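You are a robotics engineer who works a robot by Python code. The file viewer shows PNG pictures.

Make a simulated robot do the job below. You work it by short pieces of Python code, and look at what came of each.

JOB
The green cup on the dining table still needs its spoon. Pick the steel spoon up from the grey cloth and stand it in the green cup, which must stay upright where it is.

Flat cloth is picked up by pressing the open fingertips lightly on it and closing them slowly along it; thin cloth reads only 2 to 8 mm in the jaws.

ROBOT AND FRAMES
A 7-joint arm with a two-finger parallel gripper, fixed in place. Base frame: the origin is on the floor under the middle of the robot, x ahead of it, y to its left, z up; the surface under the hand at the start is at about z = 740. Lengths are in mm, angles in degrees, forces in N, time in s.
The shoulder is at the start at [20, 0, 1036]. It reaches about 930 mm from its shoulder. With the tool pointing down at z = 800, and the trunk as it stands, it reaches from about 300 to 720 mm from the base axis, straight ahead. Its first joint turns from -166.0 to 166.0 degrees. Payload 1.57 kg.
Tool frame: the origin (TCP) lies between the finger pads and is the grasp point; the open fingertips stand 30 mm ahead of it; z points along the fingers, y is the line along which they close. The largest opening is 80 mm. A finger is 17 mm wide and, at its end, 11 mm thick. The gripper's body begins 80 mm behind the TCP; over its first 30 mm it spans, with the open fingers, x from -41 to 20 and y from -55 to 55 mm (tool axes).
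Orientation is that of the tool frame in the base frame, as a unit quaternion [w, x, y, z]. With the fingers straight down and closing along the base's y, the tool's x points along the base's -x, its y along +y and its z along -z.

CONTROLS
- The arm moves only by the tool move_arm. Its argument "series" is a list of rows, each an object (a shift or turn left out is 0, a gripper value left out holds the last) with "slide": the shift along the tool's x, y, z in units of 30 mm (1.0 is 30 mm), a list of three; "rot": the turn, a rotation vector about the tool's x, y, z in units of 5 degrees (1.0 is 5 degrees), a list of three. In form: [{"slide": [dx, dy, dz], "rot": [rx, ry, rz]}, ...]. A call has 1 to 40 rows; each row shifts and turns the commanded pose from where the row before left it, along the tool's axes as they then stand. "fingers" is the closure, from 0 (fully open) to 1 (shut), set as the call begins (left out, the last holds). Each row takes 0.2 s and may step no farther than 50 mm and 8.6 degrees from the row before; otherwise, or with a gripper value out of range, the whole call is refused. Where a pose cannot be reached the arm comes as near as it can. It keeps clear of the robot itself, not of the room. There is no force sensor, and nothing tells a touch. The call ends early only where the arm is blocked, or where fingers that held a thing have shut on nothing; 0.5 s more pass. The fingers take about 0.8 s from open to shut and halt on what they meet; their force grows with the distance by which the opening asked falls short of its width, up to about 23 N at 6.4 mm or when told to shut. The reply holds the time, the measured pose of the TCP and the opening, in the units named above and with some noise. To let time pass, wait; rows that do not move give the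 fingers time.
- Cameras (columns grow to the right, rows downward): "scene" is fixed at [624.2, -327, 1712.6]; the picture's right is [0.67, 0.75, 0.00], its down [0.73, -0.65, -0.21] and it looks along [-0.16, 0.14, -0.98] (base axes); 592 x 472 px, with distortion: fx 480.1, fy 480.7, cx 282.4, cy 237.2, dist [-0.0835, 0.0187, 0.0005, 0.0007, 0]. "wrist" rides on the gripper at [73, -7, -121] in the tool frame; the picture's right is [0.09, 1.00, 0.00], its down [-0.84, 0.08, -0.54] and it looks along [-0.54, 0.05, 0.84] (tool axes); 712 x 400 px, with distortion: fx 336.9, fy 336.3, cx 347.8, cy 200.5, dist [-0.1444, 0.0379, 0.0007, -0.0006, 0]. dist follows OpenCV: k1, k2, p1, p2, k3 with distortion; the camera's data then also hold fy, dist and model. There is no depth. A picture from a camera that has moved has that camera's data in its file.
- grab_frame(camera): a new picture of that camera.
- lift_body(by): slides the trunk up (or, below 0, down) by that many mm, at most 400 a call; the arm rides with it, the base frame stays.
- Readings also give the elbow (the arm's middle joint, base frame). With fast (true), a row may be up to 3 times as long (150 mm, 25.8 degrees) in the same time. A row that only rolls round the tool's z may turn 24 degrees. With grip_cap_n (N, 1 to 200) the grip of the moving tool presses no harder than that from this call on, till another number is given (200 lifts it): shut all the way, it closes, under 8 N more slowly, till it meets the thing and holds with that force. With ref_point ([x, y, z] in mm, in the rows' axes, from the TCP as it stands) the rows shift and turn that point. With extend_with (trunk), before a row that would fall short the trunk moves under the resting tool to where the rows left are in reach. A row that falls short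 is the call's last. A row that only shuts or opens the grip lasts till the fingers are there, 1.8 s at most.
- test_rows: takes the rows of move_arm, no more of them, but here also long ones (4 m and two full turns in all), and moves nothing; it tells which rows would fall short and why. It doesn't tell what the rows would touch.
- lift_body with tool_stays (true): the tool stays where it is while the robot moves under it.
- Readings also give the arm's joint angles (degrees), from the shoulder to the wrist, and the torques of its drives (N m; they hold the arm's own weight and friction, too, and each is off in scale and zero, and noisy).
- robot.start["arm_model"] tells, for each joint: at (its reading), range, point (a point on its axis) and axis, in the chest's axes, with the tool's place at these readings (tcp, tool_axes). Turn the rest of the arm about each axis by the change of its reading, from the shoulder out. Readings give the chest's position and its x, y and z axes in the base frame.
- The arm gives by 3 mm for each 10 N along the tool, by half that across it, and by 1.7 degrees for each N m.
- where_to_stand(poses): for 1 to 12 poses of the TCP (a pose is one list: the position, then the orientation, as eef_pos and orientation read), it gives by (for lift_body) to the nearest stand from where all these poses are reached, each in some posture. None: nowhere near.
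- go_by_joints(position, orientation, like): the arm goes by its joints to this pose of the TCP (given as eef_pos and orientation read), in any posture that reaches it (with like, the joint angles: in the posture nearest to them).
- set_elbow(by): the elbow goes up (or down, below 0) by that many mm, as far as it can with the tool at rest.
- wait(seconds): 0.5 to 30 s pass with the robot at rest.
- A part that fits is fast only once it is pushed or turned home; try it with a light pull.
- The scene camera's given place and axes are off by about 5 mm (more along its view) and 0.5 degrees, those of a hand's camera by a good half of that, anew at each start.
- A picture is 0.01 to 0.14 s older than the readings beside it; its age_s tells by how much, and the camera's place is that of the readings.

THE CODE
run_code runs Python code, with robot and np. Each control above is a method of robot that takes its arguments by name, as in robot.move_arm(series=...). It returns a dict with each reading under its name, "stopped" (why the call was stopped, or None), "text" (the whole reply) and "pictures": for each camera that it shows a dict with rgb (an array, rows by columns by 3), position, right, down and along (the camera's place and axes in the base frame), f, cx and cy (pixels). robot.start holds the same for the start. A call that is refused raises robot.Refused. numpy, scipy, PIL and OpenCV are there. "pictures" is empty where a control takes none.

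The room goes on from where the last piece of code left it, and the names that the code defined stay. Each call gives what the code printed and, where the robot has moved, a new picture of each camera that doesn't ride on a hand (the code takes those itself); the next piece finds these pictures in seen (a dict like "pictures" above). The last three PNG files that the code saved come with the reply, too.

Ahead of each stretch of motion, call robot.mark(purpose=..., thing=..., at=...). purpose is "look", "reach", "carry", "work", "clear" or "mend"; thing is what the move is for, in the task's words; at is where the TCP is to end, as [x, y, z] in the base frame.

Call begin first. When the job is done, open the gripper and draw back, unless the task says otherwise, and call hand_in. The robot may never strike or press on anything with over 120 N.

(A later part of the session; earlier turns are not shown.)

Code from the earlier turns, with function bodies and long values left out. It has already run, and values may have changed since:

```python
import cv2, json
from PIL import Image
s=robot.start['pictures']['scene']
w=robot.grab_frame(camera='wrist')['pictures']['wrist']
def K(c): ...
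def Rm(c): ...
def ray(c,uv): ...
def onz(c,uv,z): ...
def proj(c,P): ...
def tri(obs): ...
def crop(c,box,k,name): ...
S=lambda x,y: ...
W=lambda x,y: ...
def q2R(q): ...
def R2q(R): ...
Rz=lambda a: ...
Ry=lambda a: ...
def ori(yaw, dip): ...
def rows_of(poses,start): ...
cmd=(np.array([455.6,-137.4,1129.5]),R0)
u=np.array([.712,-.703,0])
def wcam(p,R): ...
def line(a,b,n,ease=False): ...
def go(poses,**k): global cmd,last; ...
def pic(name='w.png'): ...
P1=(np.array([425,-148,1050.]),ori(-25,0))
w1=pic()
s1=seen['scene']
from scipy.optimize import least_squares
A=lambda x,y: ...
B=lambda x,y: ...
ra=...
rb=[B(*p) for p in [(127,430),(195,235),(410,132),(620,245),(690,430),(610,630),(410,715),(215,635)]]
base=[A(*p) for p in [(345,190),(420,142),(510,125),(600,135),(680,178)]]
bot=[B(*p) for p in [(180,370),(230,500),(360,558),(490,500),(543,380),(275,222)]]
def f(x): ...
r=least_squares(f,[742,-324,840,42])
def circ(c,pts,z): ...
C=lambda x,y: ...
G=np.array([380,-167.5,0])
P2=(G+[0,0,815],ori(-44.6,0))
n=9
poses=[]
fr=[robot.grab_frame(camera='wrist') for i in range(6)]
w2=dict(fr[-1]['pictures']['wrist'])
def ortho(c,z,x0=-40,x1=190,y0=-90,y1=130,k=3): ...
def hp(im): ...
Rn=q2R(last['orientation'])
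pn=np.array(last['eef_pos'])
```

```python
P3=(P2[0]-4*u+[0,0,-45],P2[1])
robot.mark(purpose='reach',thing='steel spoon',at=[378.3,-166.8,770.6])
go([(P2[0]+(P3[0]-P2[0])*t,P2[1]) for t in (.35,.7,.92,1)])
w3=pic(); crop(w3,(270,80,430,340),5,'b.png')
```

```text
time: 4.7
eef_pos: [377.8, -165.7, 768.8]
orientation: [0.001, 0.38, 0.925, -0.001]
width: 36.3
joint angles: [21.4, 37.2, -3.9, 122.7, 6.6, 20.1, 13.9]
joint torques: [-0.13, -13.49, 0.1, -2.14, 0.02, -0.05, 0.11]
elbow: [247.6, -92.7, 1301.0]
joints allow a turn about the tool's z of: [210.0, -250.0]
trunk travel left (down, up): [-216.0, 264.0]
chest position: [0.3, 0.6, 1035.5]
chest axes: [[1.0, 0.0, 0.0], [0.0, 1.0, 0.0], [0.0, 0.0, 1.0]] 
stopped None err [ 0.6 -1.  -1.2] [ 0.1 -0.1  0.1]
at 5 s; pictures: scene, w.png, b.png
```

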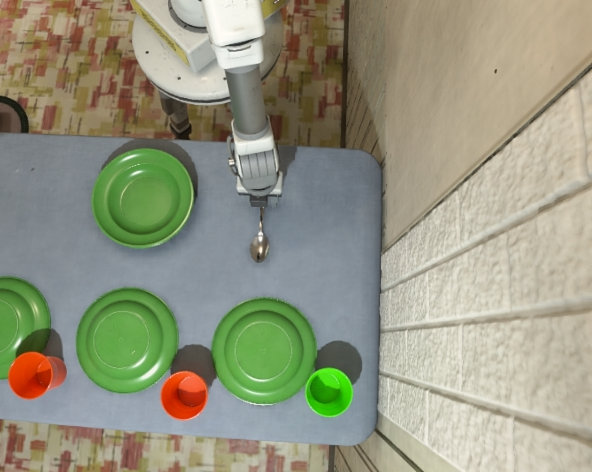

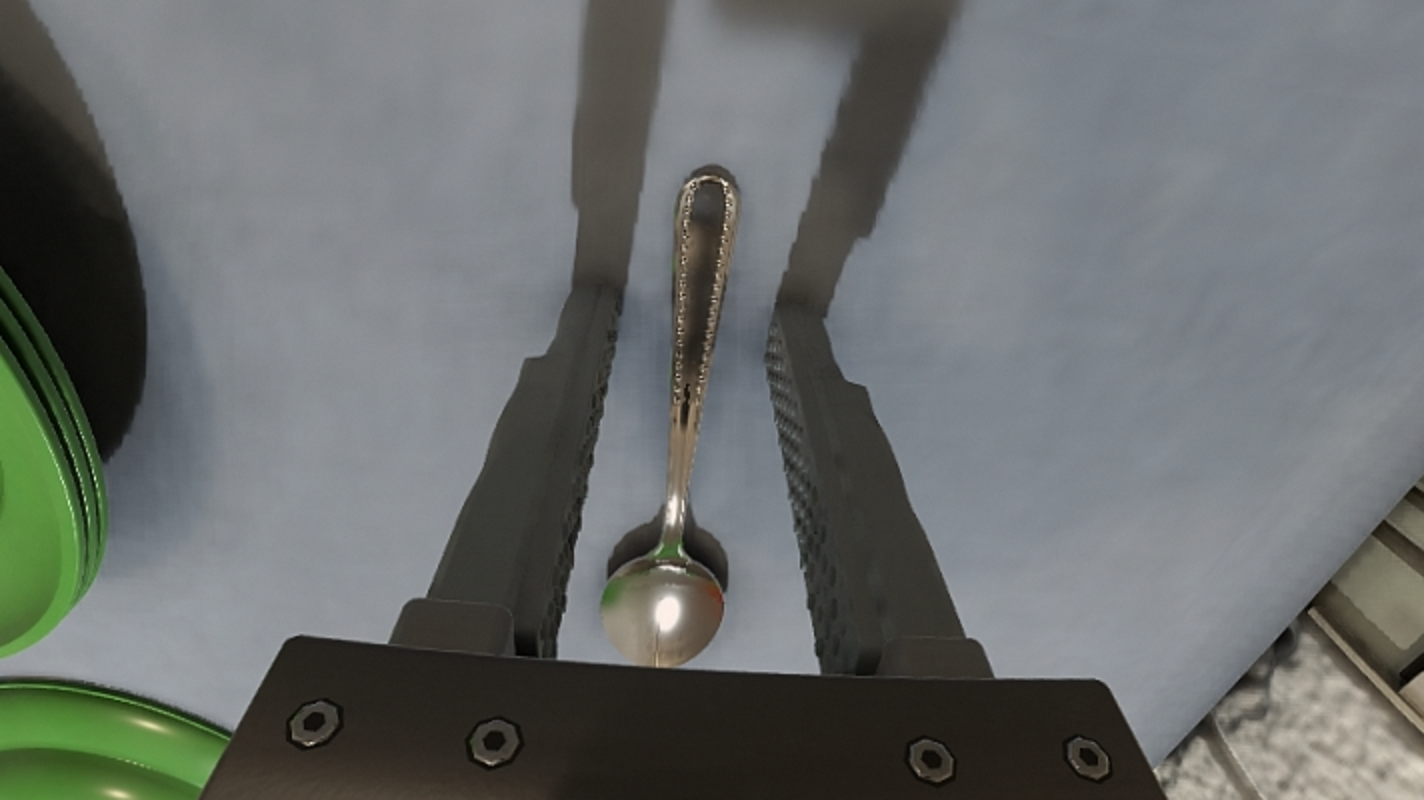

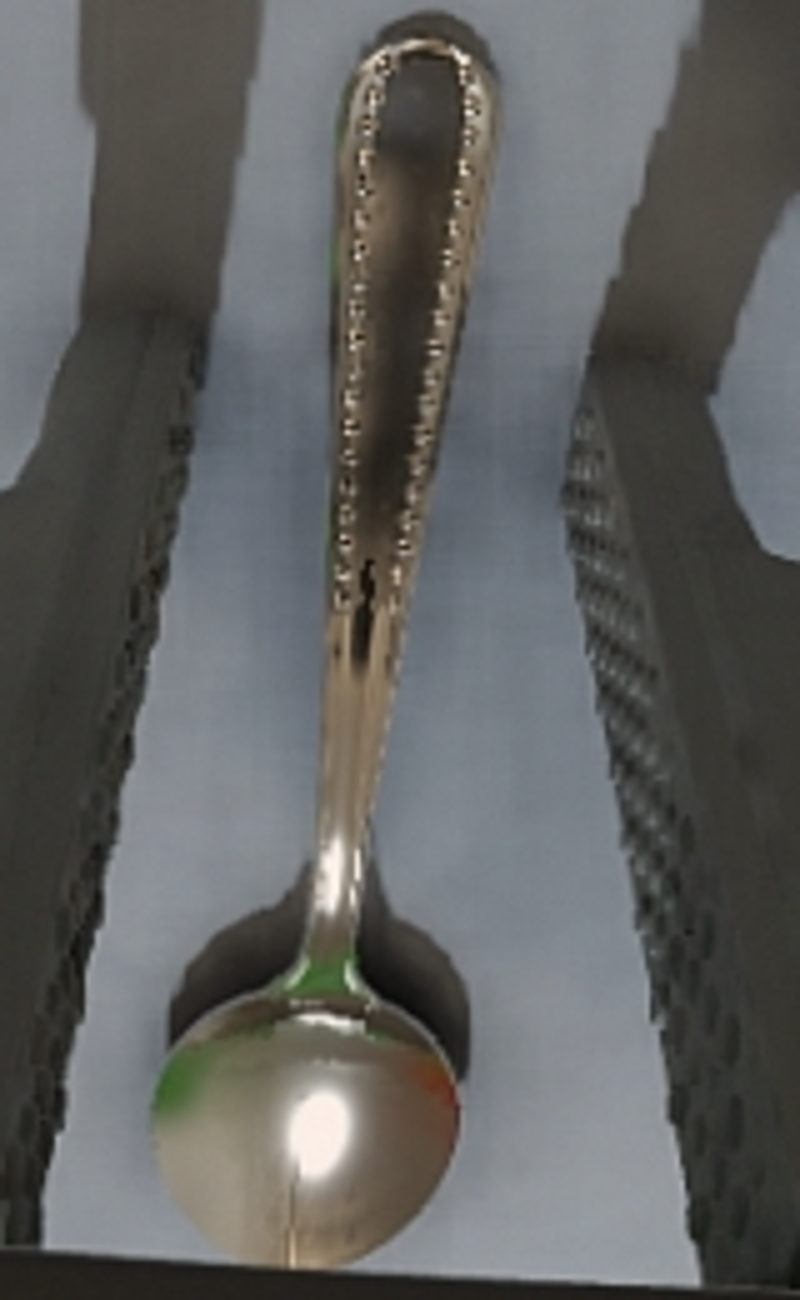

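```python
go([cmd],fingers=1.0)
w4=pic(); crop(w4,(270,80,430,340),5,'b.png')
pg,Rg=np.array(last['eef_pos']),q2R(last['orientation'])
```

```text
time: 5.5
eef_pos: [377.8, -165.6, 768.8]
orientation: [0.003, 0.379, 0.926, -0.001]
width: 10.8
joint angles: [21.4, 37.2, -3.9, 122.8, 6.6, 20.0, 13.9]
joint torques: [-0.02, -13.54, -0.13, -2.39, -0.04, 0.02, 0.08]
elbow: [247.6, -92.7, 1301.0]
joints allow a turn about the tool's z of: [210.0, -250.0]
trunk travel left (down, up): [-216.0, 264.0]
chest position: [0.3, 0.6, 1035.5]
chest axes: [[1.0, 0.0, 0.0], [0.0, 1.0, 0.0], [0.0, 0.0, 1.0]] 
stopped None err [ 0.6 -0.9 -1.2] [-0.  -0.4 -0.1]
at 6 s; pictures: scene, w.png, b.png
```

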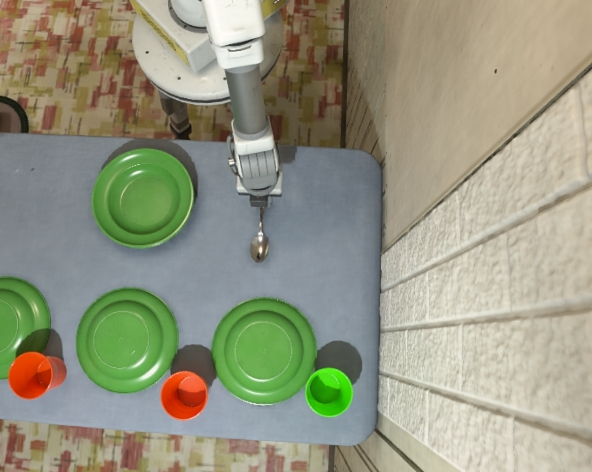

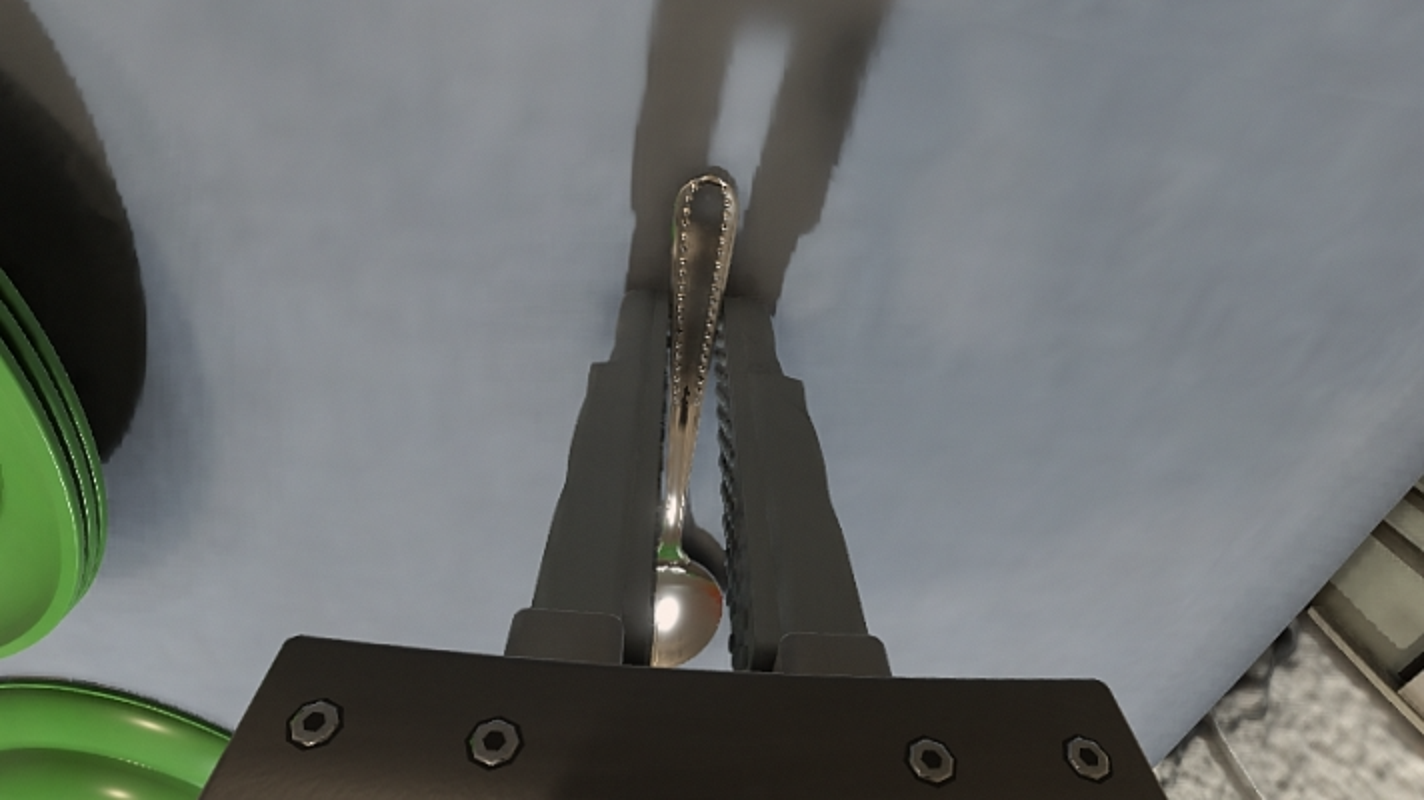

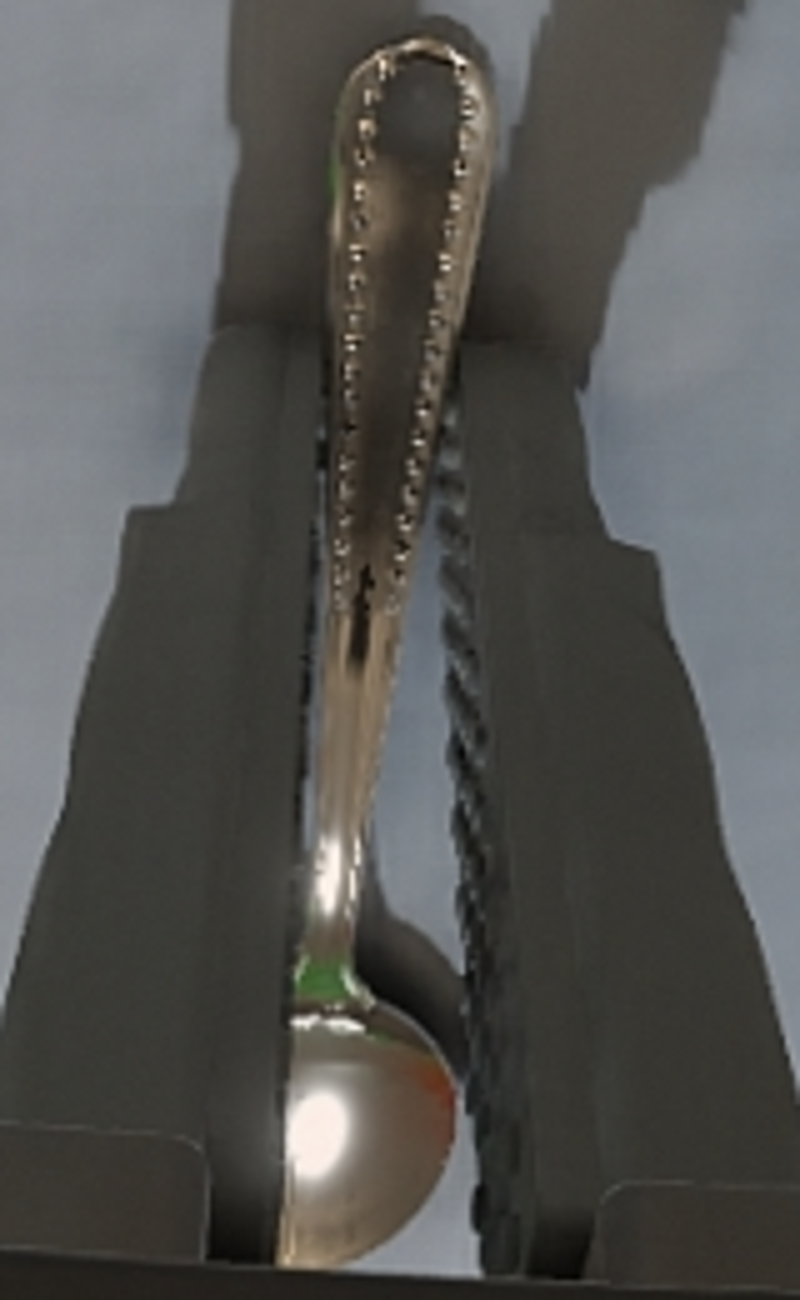

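```python
tipT=Rg.T@(np.array([471.5,-257.9,749])-pg); endT=Rg.T@(onz(w2,W(711,115),741)-pg); print(tipT,endT)
robot.mark(purpose='carry',thing='steel spoon',at=[760,-323,872])
P4=(P3[0]+[4,-2,60],P3[1])
go([(P3[0]+(P4[0]-P3[0])*t,P3[1]) for t in (.1,.3,.6,.85,1)])
w5=pic(); crop(w5,(270,80,430,340),5,'b.png')
```

```text
[-131.4   -0.1   20.6] [36.3  0.1 27.6]
time: 6.9
eef_pos: [380.3, -167.4, 830.8]
orientation: [0.002, 0.379, 0.926, -0.001]
width: 10.8
joint angles: [19.9, 28.6, -5.7, 122.4, 5.4, 29.0, 15.0]
joint torques: [-0.38, -12.78, -0.3, -2.97, -0.08, 0.07, 0.13]
elbow: [209.9, -70.7, 1338.8]
joints allow a turn about the tool's z of: [210.0, -250.0]
trunk travel left (down, up): [-216.0, 264.0]
chest position: [0.3, 0.6, 1035.5]
chest axes: [[1.0, 0.0, 0.0001], [0.0, 1.0, 0.0], [-0.0001, 0.0, 1.0]] 
stopped None err [-0.9 -0.7  0.8] [ 0.  -0.3 -0.1]
at 7 s; pictures: scene, w.png, b.png
```

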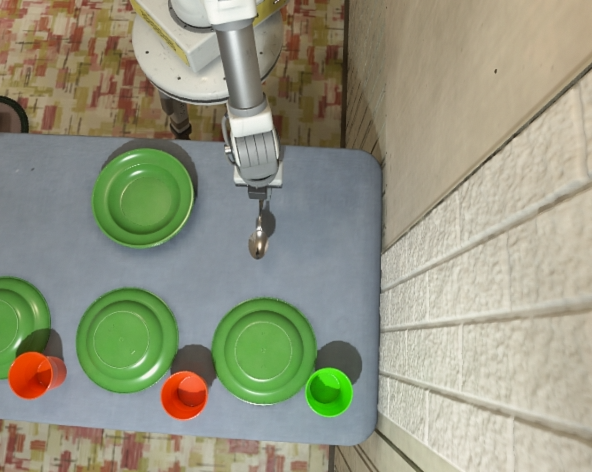

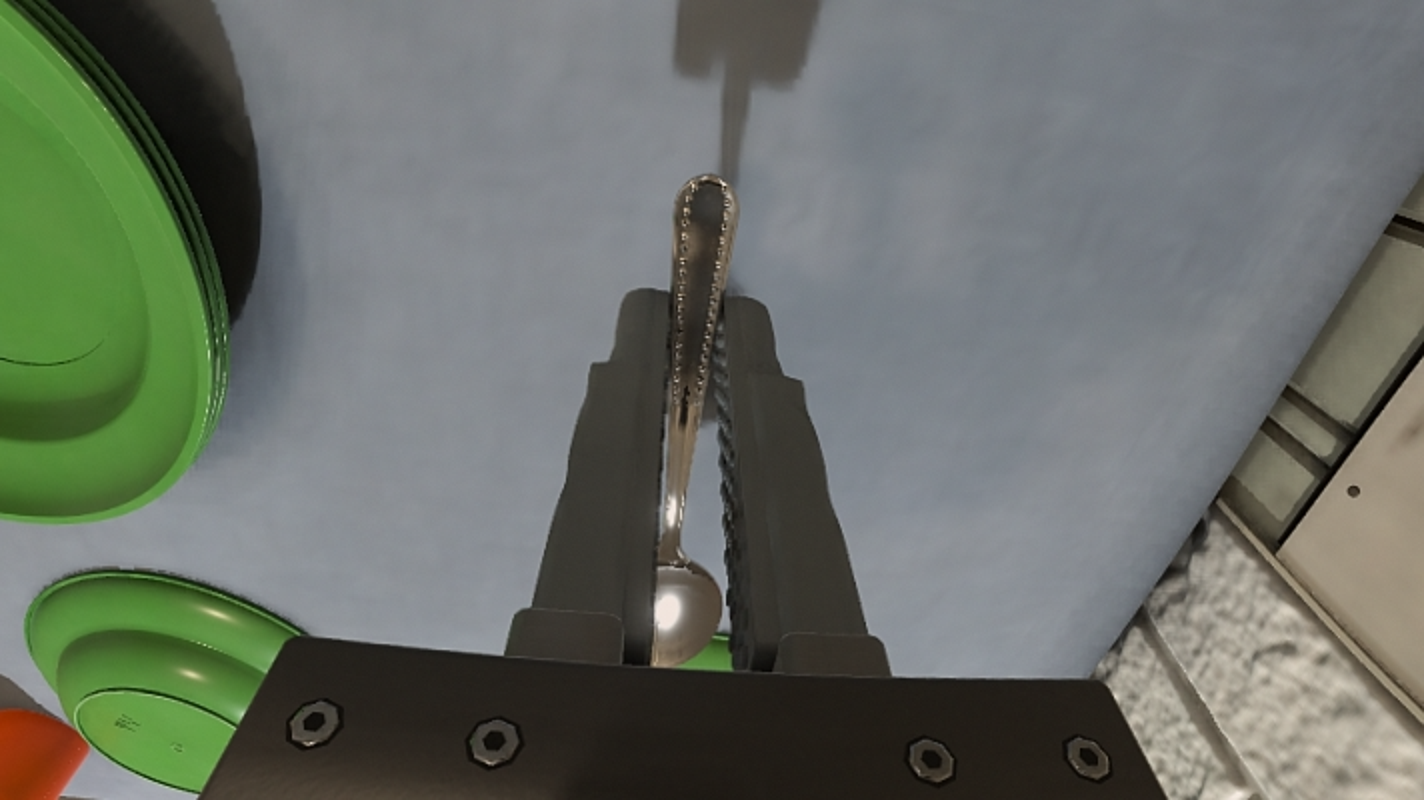

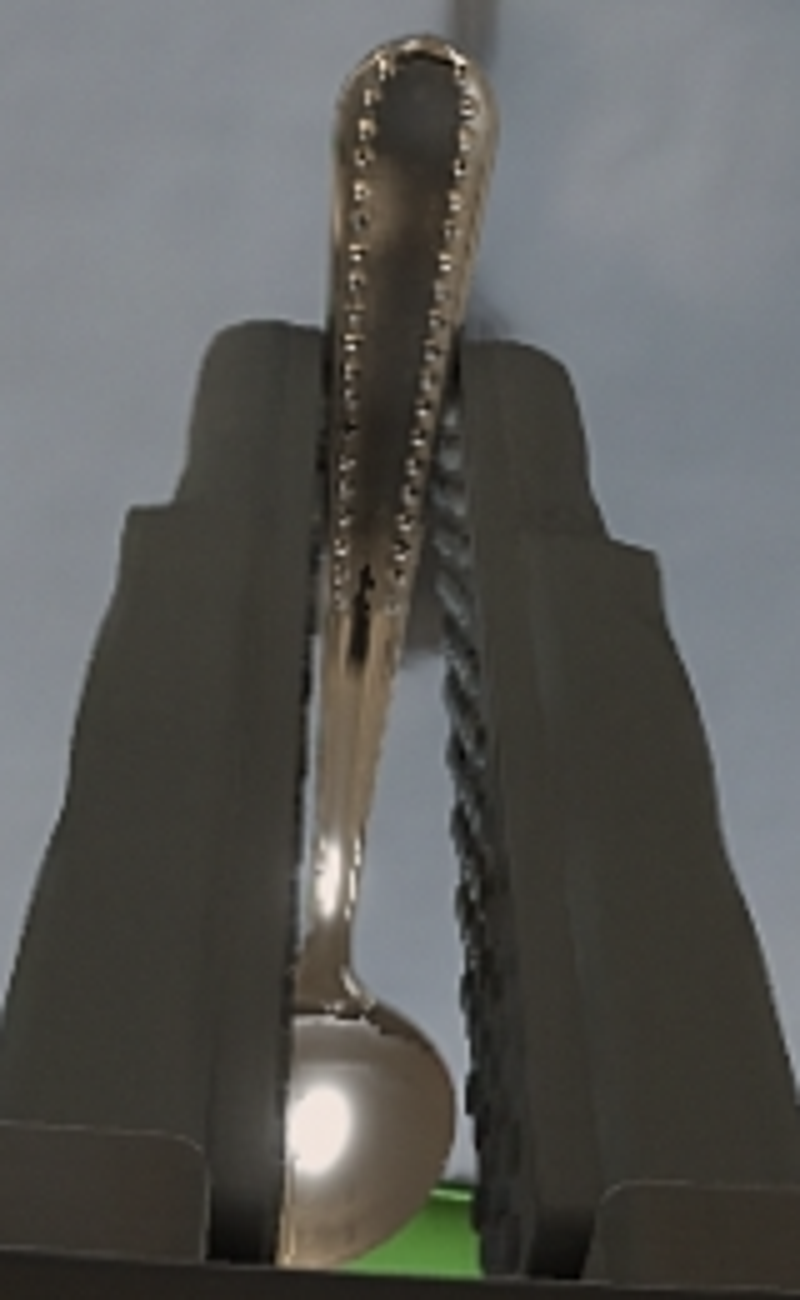

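```python
cup=np.array([743,-325,740.]);phi=0;dip=58
a=np.array([np.cos(np.radians(phi)),np.sin(np.radians(phi)),0])
Rf=ori(phi-180,dip)
P5=(cup-12*a+[0,0,110]-Rf@tipT,Rf); P6=(cup-20*a+[0,0,5]-Rf@tipT,Rf)
poses=[]
for t in np.linspace(0,1,25)[1:]:
    e=0.4*t+0.6*t*t*(3-2*t)
    p=P4[0]*(1-e)+P5[0]*e; R=ori(-44.6+(phi-180+44.6)*e,dip*e)
    v=1-(1-e)**2.2; p[2]=P4[0][2]*(1-v)+P5[0][2]*v
    poses.append((p,R))
for p,R in poses[::3]+[P5,P6]: print(p,p+R@tipT,round((p+R@[100,0,-121])@[.707,.707,0]))
rows=rows_of(poses+line(P5,P6,5),cmd);print(max(np.linalg.norm(r['rot'])*5 for r in rows))
t=robot.test_rows(series=rows)['text'];print(t)
if 'every row' in t:
    robot.mark(purpose='carry',thing='steel spoon',at=P6[0].round(1).tolist())
    go(poses); w6=pic()
    s6=robot.grab_frame(camera='scene')['pictures']['scene'];crop(s6,(240,300,420,472),5,'b.png')
```

```text
[ 389.1 -169.8  836.1] [ 477.8 -266.1  812.9] 159
[ 425.8 -184.3  862.5] [ 490.5 -295.   827.3] 192
[ 477.6 -204.7  894.5] [ 504.9 -324.2  842.9] 229
[ 538.9 -228.9  924.8] [ 523.5 -341.   854.9] 255
[ 603.9 -254.5  948.3] [ 554.2 -341.6  860.9] 267
[ 667.  -279.4  963.1] [ 600.8 -333.   861. ] 270
[ 722.6 -301.3  970.2] [ 656.8 -325.6  857.1] 274
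[ 765.  -318.   972.2] [ 707.6 -324.   852.4] 283
[ 783.1 -325.1  972.4] [ 731. -325.  850.] 289
[ 775.1 -325.1  867.4] [ 723. -325.  745.] 283
7.965098853837227
every row is in reach
time: 12.2
eef_pos: [783.6, -326.2, 972.2]
orientation: [0.0, 0.875, 0.001, 0.485]
width: 10.8
joint angles: [27.3, 60.7, -5.7, 50.7, 67.6, 30.6, 102.9]
joint torques: [0.18, -22.14, 0.31, -6.15, 0.47, -0.34, 0.04]
elbow: [312.7, -154.6, 1184.2]
joints allow a turn about the tool's z of: [70.0, -340.0]
trunk travel left (down, up): [-216.0, 264.0]
chest position: [0.3, 0.6, 1035.5]
chest axes: [[1.0, 0.0, 0.0], [0.0, 1.0, 0.0], [0.0, 0.0, 1.0]] 
stopped None err [ 0.5 -1.1 -0.2] [ 0.1 -0.  -0.1]
at 12 s; pictures: scene, w.png, b.png
```

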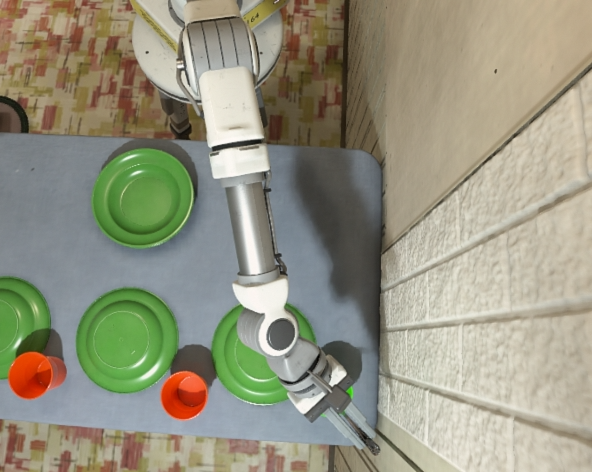

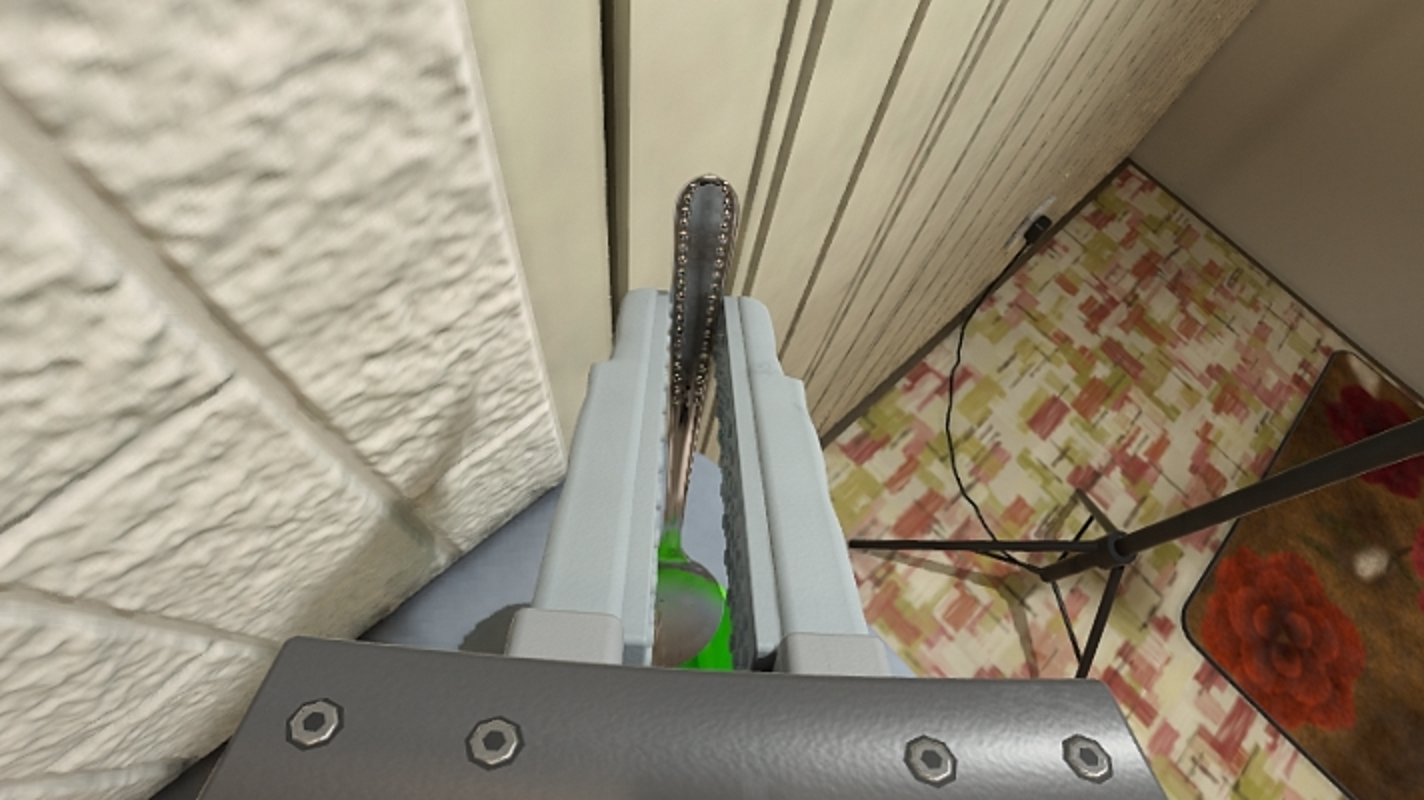

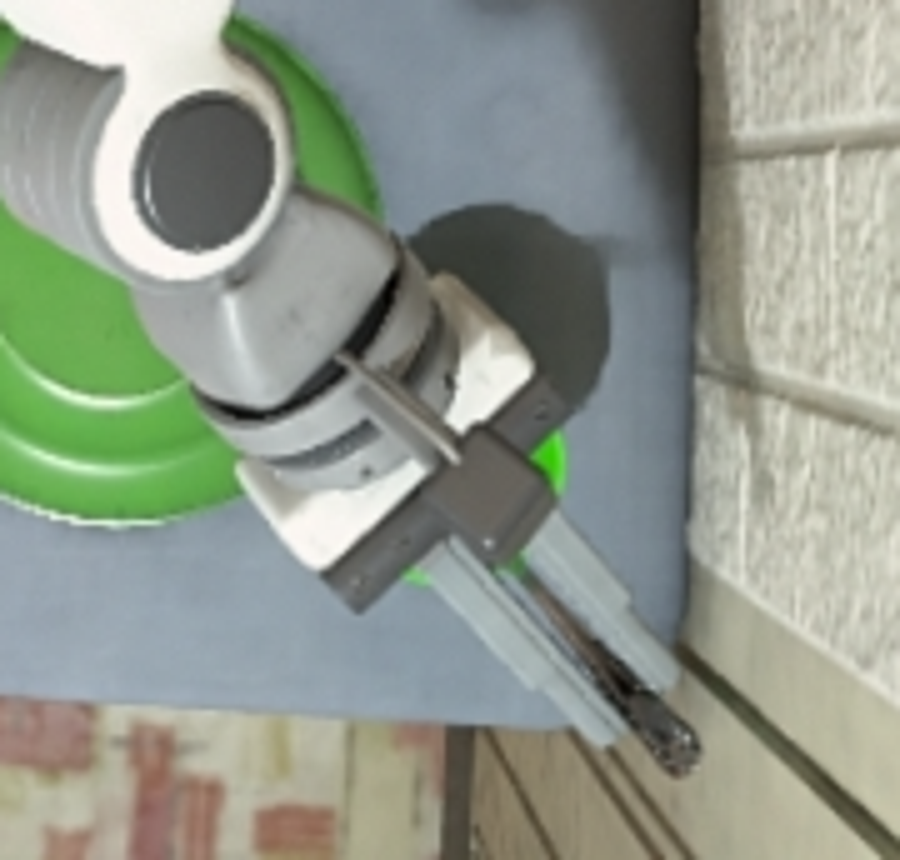

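```python
def overlay(c,box,k,name):
    im=np.array(Image.fromarray(c['rgb']).crop(box).resize(((box[2]-box[0])*k,(box[3]-box[1])*k),Image.BICUBIC))
    th=np.radians(np.arange(0,360,6));p=np.array(last['eef_pos']);R=q2R(last['orientation'])
    for P,col in((cup+np.c_[42*np.cos(th),42*np.sin(th),88+0*th],(255,0,0)),(np.array([p+R@tipT,p+R@endT]),(0,0,255))):
        for q in proj(c,P): cv2.circle(im,(int((q[0]+.5-box[0])*k),int((q[1]+.5-box[1])*k)),2,col,-1)
    Image.fromarray(im).save(name)
overlay(w6,(260,200,440,380),5,'a.png');overlay(s6,(280,345,400,465),7,'b.png')
```

```text
at 12 s; pictures: a.png, b.png
```

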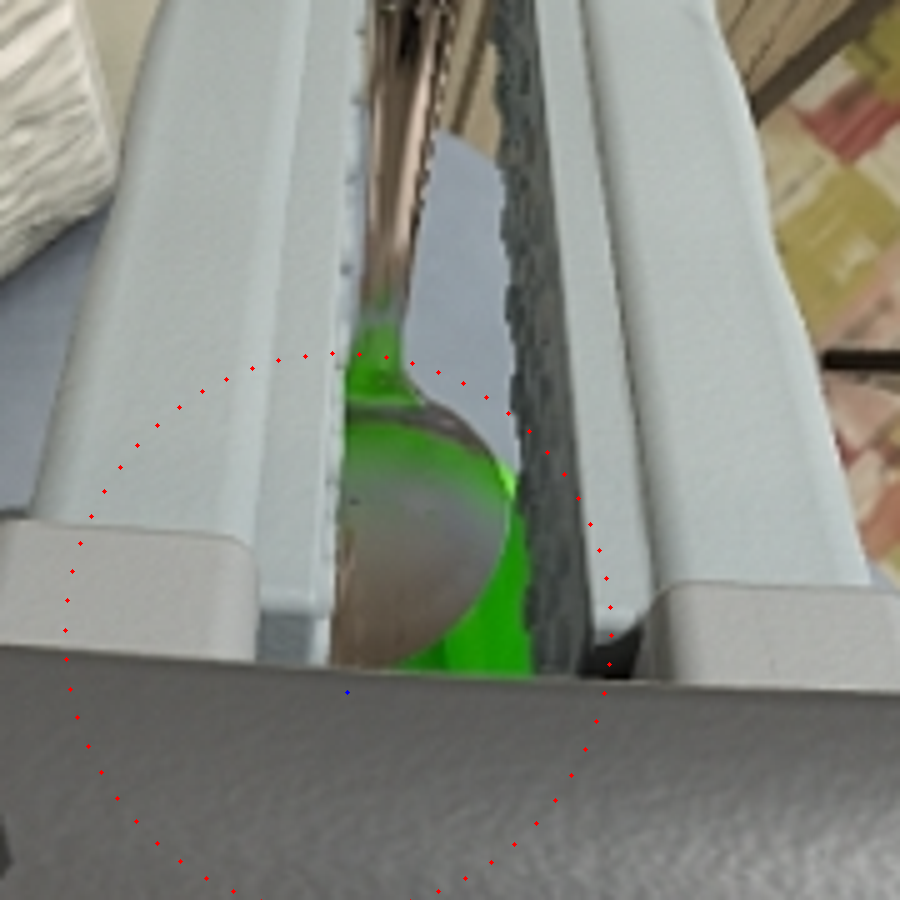

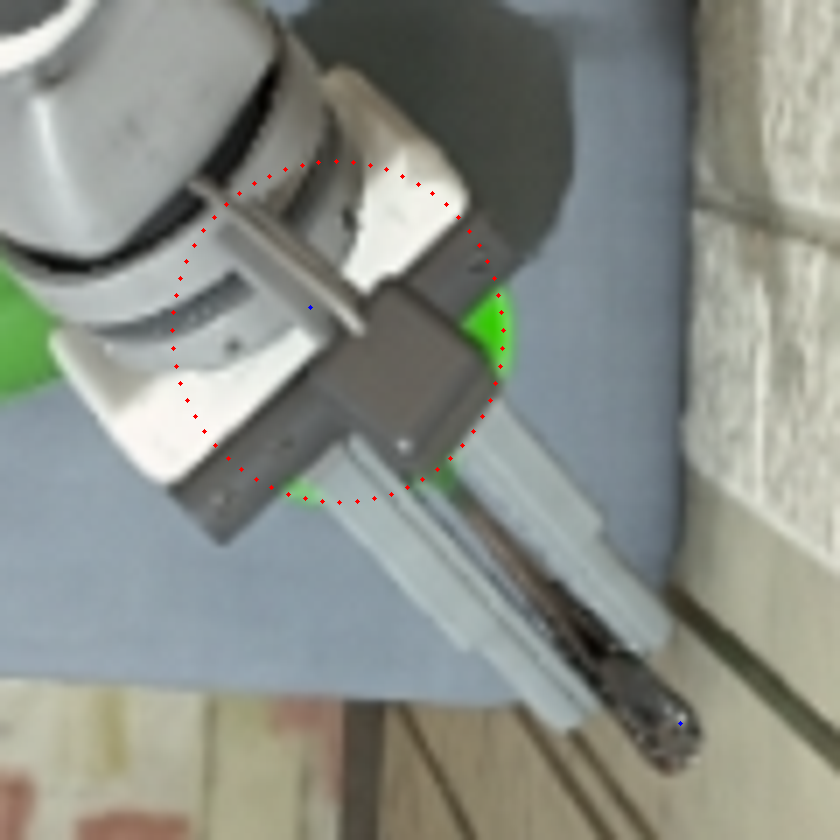

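```python
p=np.array(last['eef_pos']);R=q2R(last['orientation'])
def on_tool_plane(c,uv,z):
    d=R.T@ray(c,uv);o=R.T@(c['position']-p);return o+d*(z-o[2])/d[2]
e=on_tool_plane(w6,W(711,174),28);print('end in tool',e)
E=p+R@e; print('scene end offset',onz(s6,(280+690/7-.5,345+762/7-.5),E[2])-E)
for sy,uv in ((-1,(655,650)),(1,(582,722))):
    F=p+R@[8.5,sy*10.9,30];print('finger',onz(s6,(280+uv[0]/7-.5,345+uv[1]/7-.5),F[2])-F)
q=onz(w6,(260+508/5-.5,200+478/5-.5),828);print('rim point',q,np.linalg.norm((q-cup)[:2]))
box=(310,480,90,260)
ims=[ortho(c,740,*box,k=4) for c in (s1,w1,w6)]
ims.append((ims[0]*.5+ims[2]*.5).astype(np.uint8))
Image.fromarray(np.vstack([np.hstack(ims[:2]),np.hstack(ims[2:])])).save('a.png')
```

```text
end in tool [38.1  0.4 28. ]
scene end offset [ 5.  -3.4  0. ]
finger [ 5.  -4.6  0. ]
finger [ 5.2 -4.4  0. ]
rim point [ 766.6 -349.9  828. ] 34.300027880024
at 12 s; pictures: a.png
```

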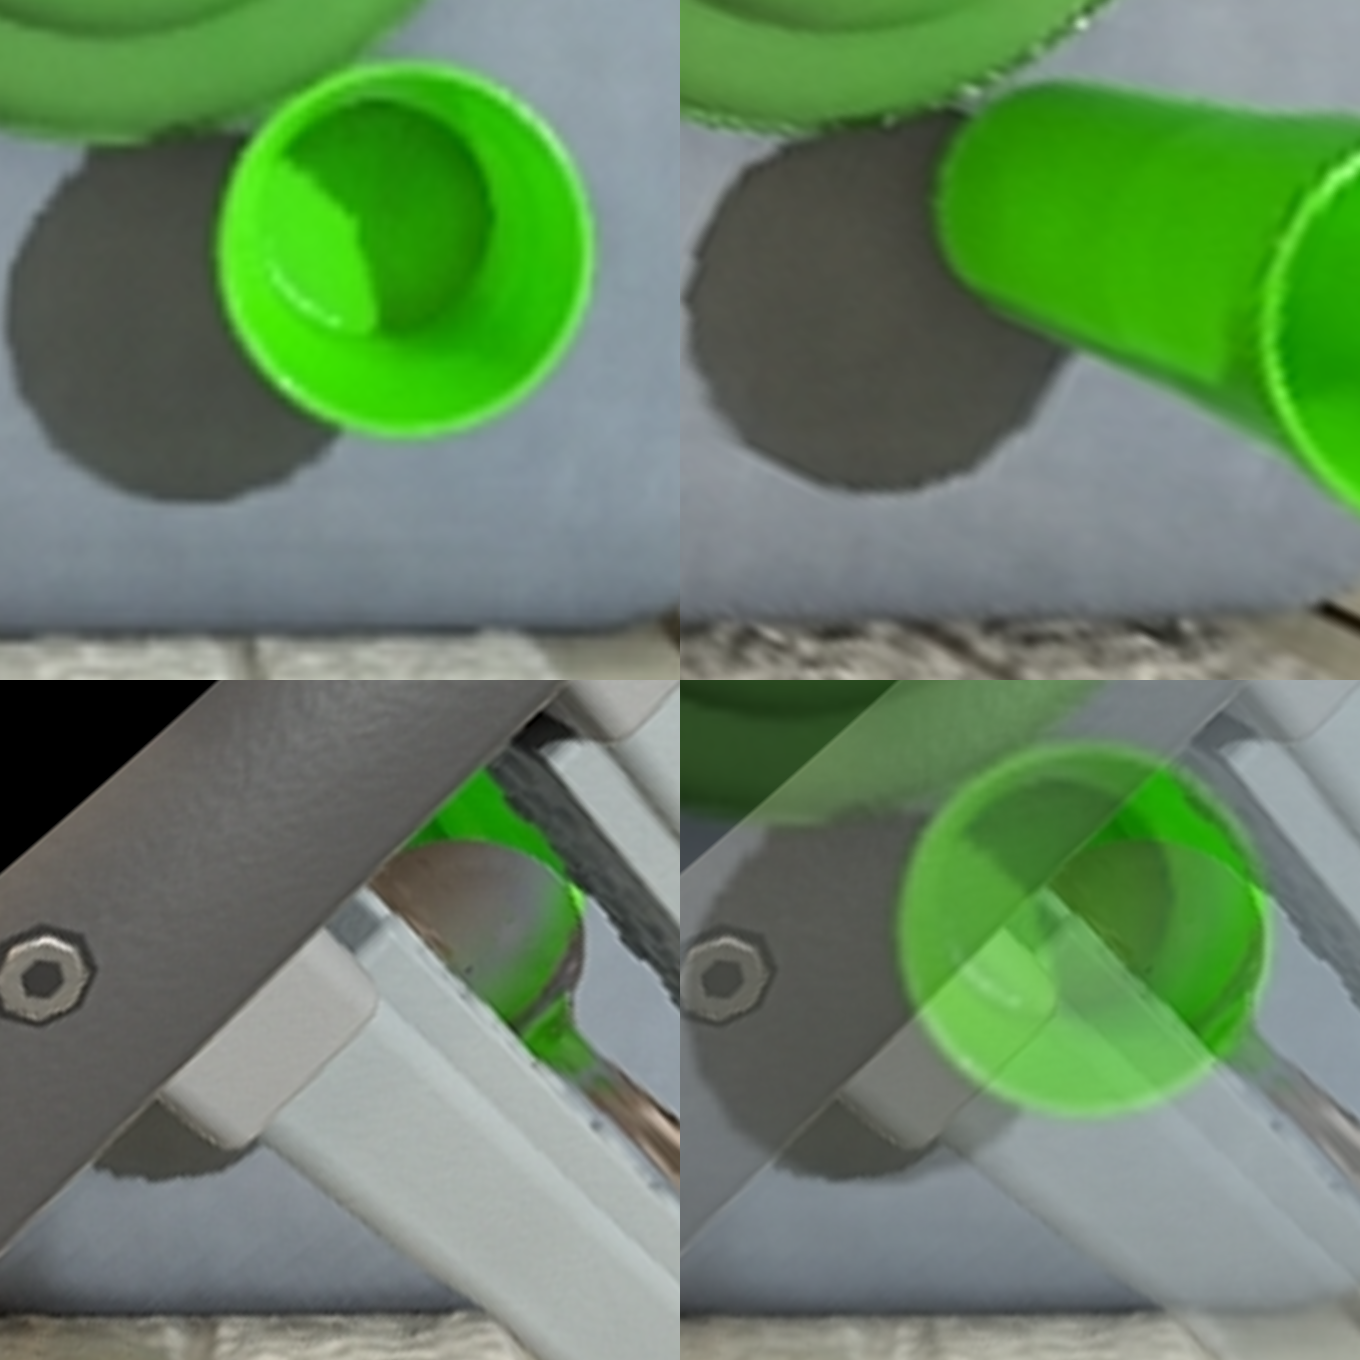

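```python
cup=np.array([738.5,-320,740.])
P6=(cup-19*a+[0,0.7,6]-Rf@tipT,Rf)
poses=[]
for t in np.linspace(0,1,9)[1:]:
    v=0.2*t+0.8*t*t*(3-2*t);h=1-(1-t)**2
    p=P5[0]*(1-h)+P6[0]*h;p[2]=P5[0][2]*(1-v)+P6[0][2]*v;poses.append((p,Rf))
robot.mark(purpose='carry',thing='steel spoon',at=P6[0].round(1).tolist())
go(poses);w7=pic();s7=robot.grab_frame(camera='scene')['pictures']['scene']
print('tip',np.array(last['eef_pos'])+q2R(last['orientation'])@tipT)
overlay(w7,(220,70,470,380),4,'a.png');overlay(s7,(280,330,400,450),7,'b.png')
```

```text
time: 14.1
eef_pos: [772.8, -320.9, 868.4]
orientation: [0.0, 0.875, 0.002, 0.483]
width: 10.8
joint angles: [32.8, 66.9, 6.7, 56.6, 78.1, 22.1, 80.1]
joint torques: [0.12, -21.93, 1.5, -5.95, 0.34, 0.06, 0.08]
elbow: [310.2, -183.5, 1146.0]
joints allow a turn about the tool's z of: [90.0, -340.0]
trunk travel left (down, up): [-216.0, 264.0]
chest position: [0.4, 0.5, 1035.5]
chest axes: [[1.0, 0.0, -0.0001], [0.0, 1.0, 0.0001], [0.0001, -0.0001, 1.0]] 
stopped None err [ 1.2 -1.5  0. ] [ 0.1 -0.2 -0.2]
tip [ 720.2 -321.2  746.2]
at 14 s; pictures: scene, w.png, a.png, b.png
```

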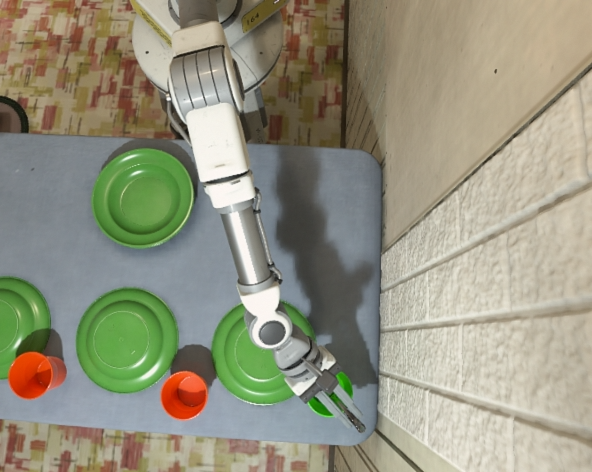

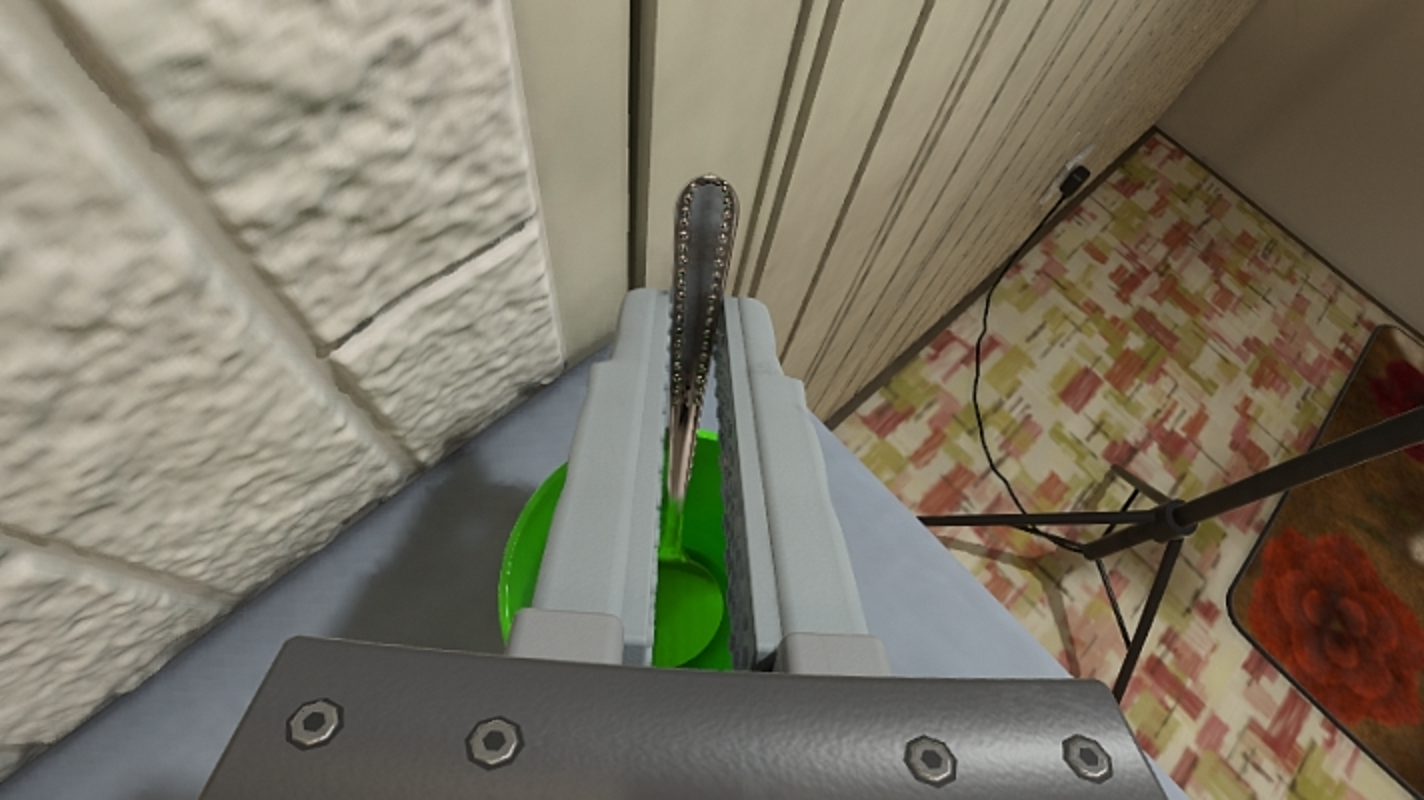

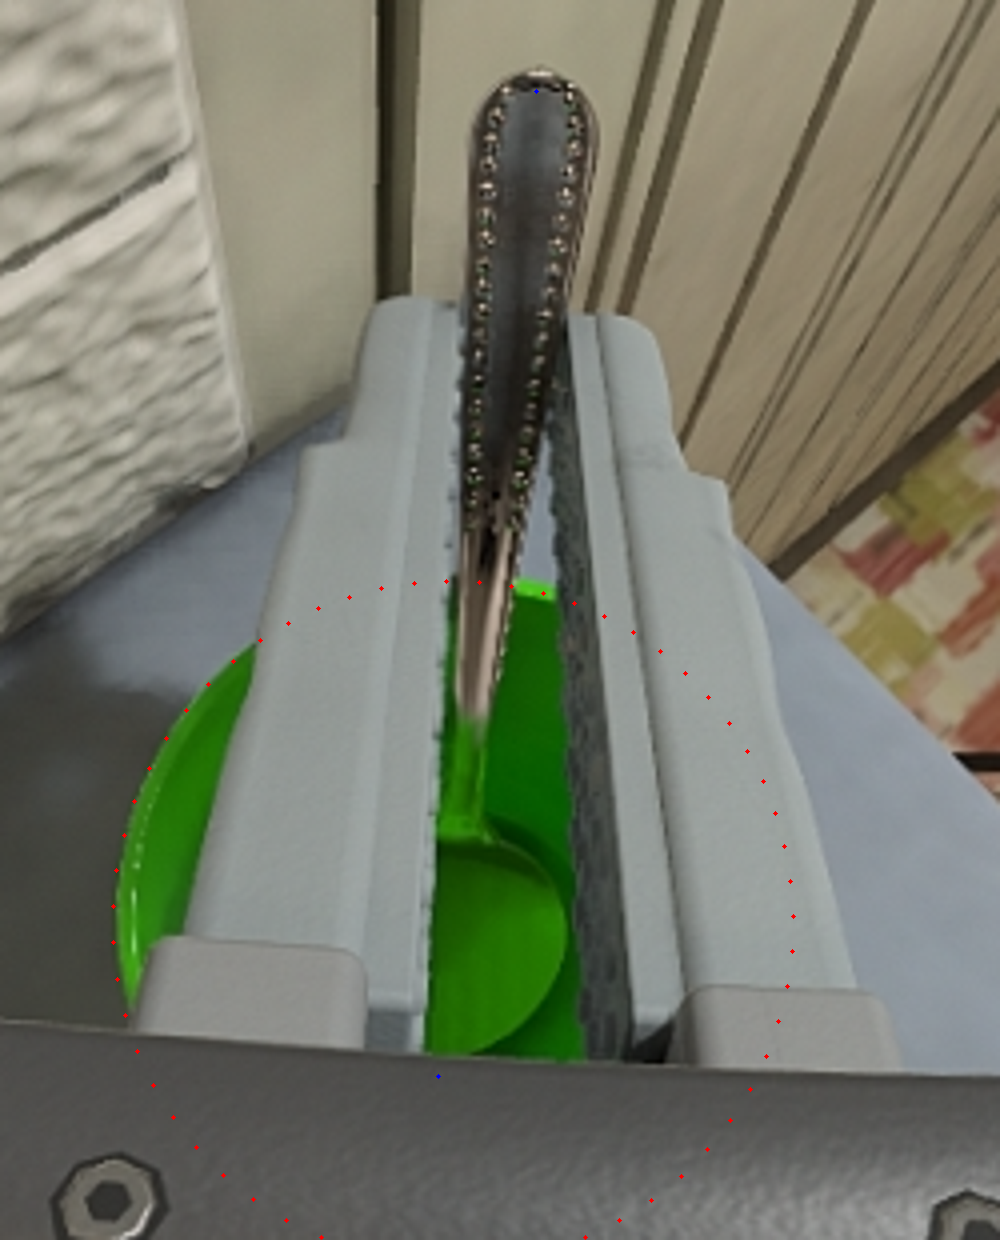

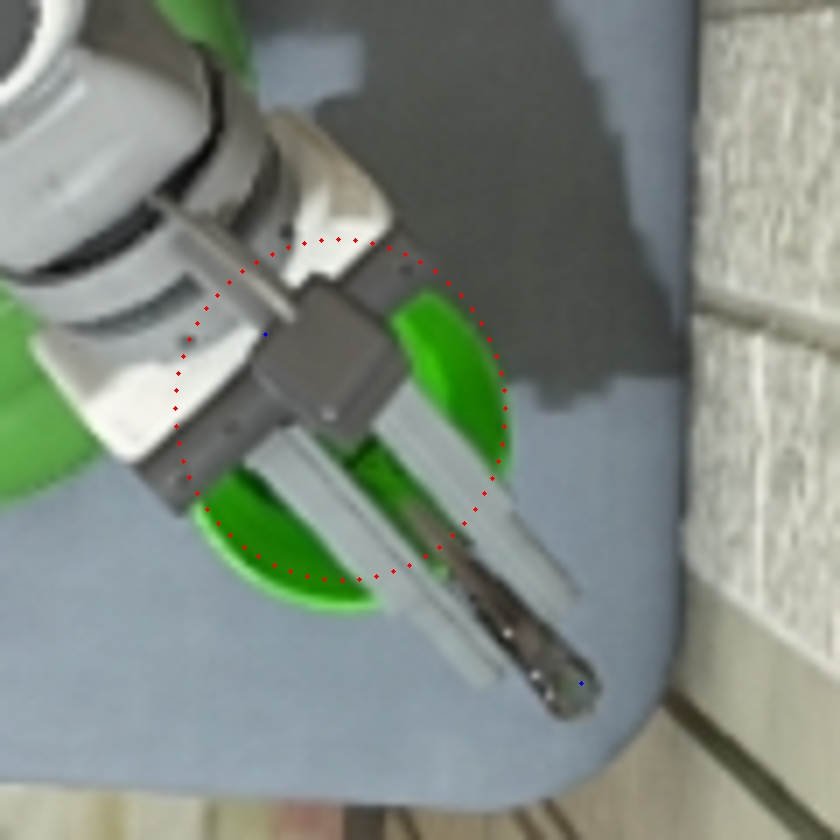

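```python
P7=(P6[0]+[-1,0,-3],Rf)
robot.mark(purpose='carry',thing='steel spoon',at=P7[0].round(1).tolist())
go([P7])
robot.mark(purpose='clear',thing='steel spoon',at=P7[0].round(1).tolist())
go([P7],fingers=0.5)
w8=pic();s8=robot.grab_frame(camera='scene')['pictures']['scene'];crop(s8,(280,330,400,450),7,'b.png')
```

```text
time: 14.6
eef_pos: [771.2, -320.1, 865.6]
orientation: [0.0, 0.875, 0.002, 0.483]
width: 10.8
joint angles: [33.2, 67.0, 7.2, 57.0, 78.6, 21.8, 78.9]
joint torques: [0.36, -22.26, 1.68, -5.77, 0.36, 0.13, 0.06]
elbow: [309.2, -185.1, 1143.7]
joints allow a turn about the tool's z of: [90.0, -350.0]
trunk travel left (down, up): [-216.0, 264.0]
chest position: [0.3, 0.6, 1035.5]
chest axes: [[1.0, 0.0, 0.0], [0.0, 1.0, 0.0], [0.0, 0.0, 1.0]] 
stopped None err [ 0.6 -0.7  0.2] [ 0.1 -0.2 -0.2]
time: 15.4
eef_pos: [771.1, -320.3, 865.8]
orientation: [0.0, 0.875, 0.001, 0.483]
width: 40.4
joint angles: [33.2, 67.0, 7.2, 57.0, 78.6, 21.8, 79.0]
joint torques: [-0.15, -21.44, 1.28, -5.78, 0.28, 0.18, 0.08]
elbow: [309.2, -184.0, 1145.0]
joints allow a turn about the tool's z of: [90.0, -350.0]
trunk travel left (down, up): [-216.0, 264.0]
chest position: [0.3, 0.6, 1035.5]
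chest axes: [[1.0, 0.0, 0.0], [0.0, 1.0, 0.0], [0.0, 0.0, 1.0]] 
stopped None err [ 0.5 -0.9  0.4] [ 0.1 -0.2 -0.1]
at 15 s; pictures: scene, w.png, b.png
```

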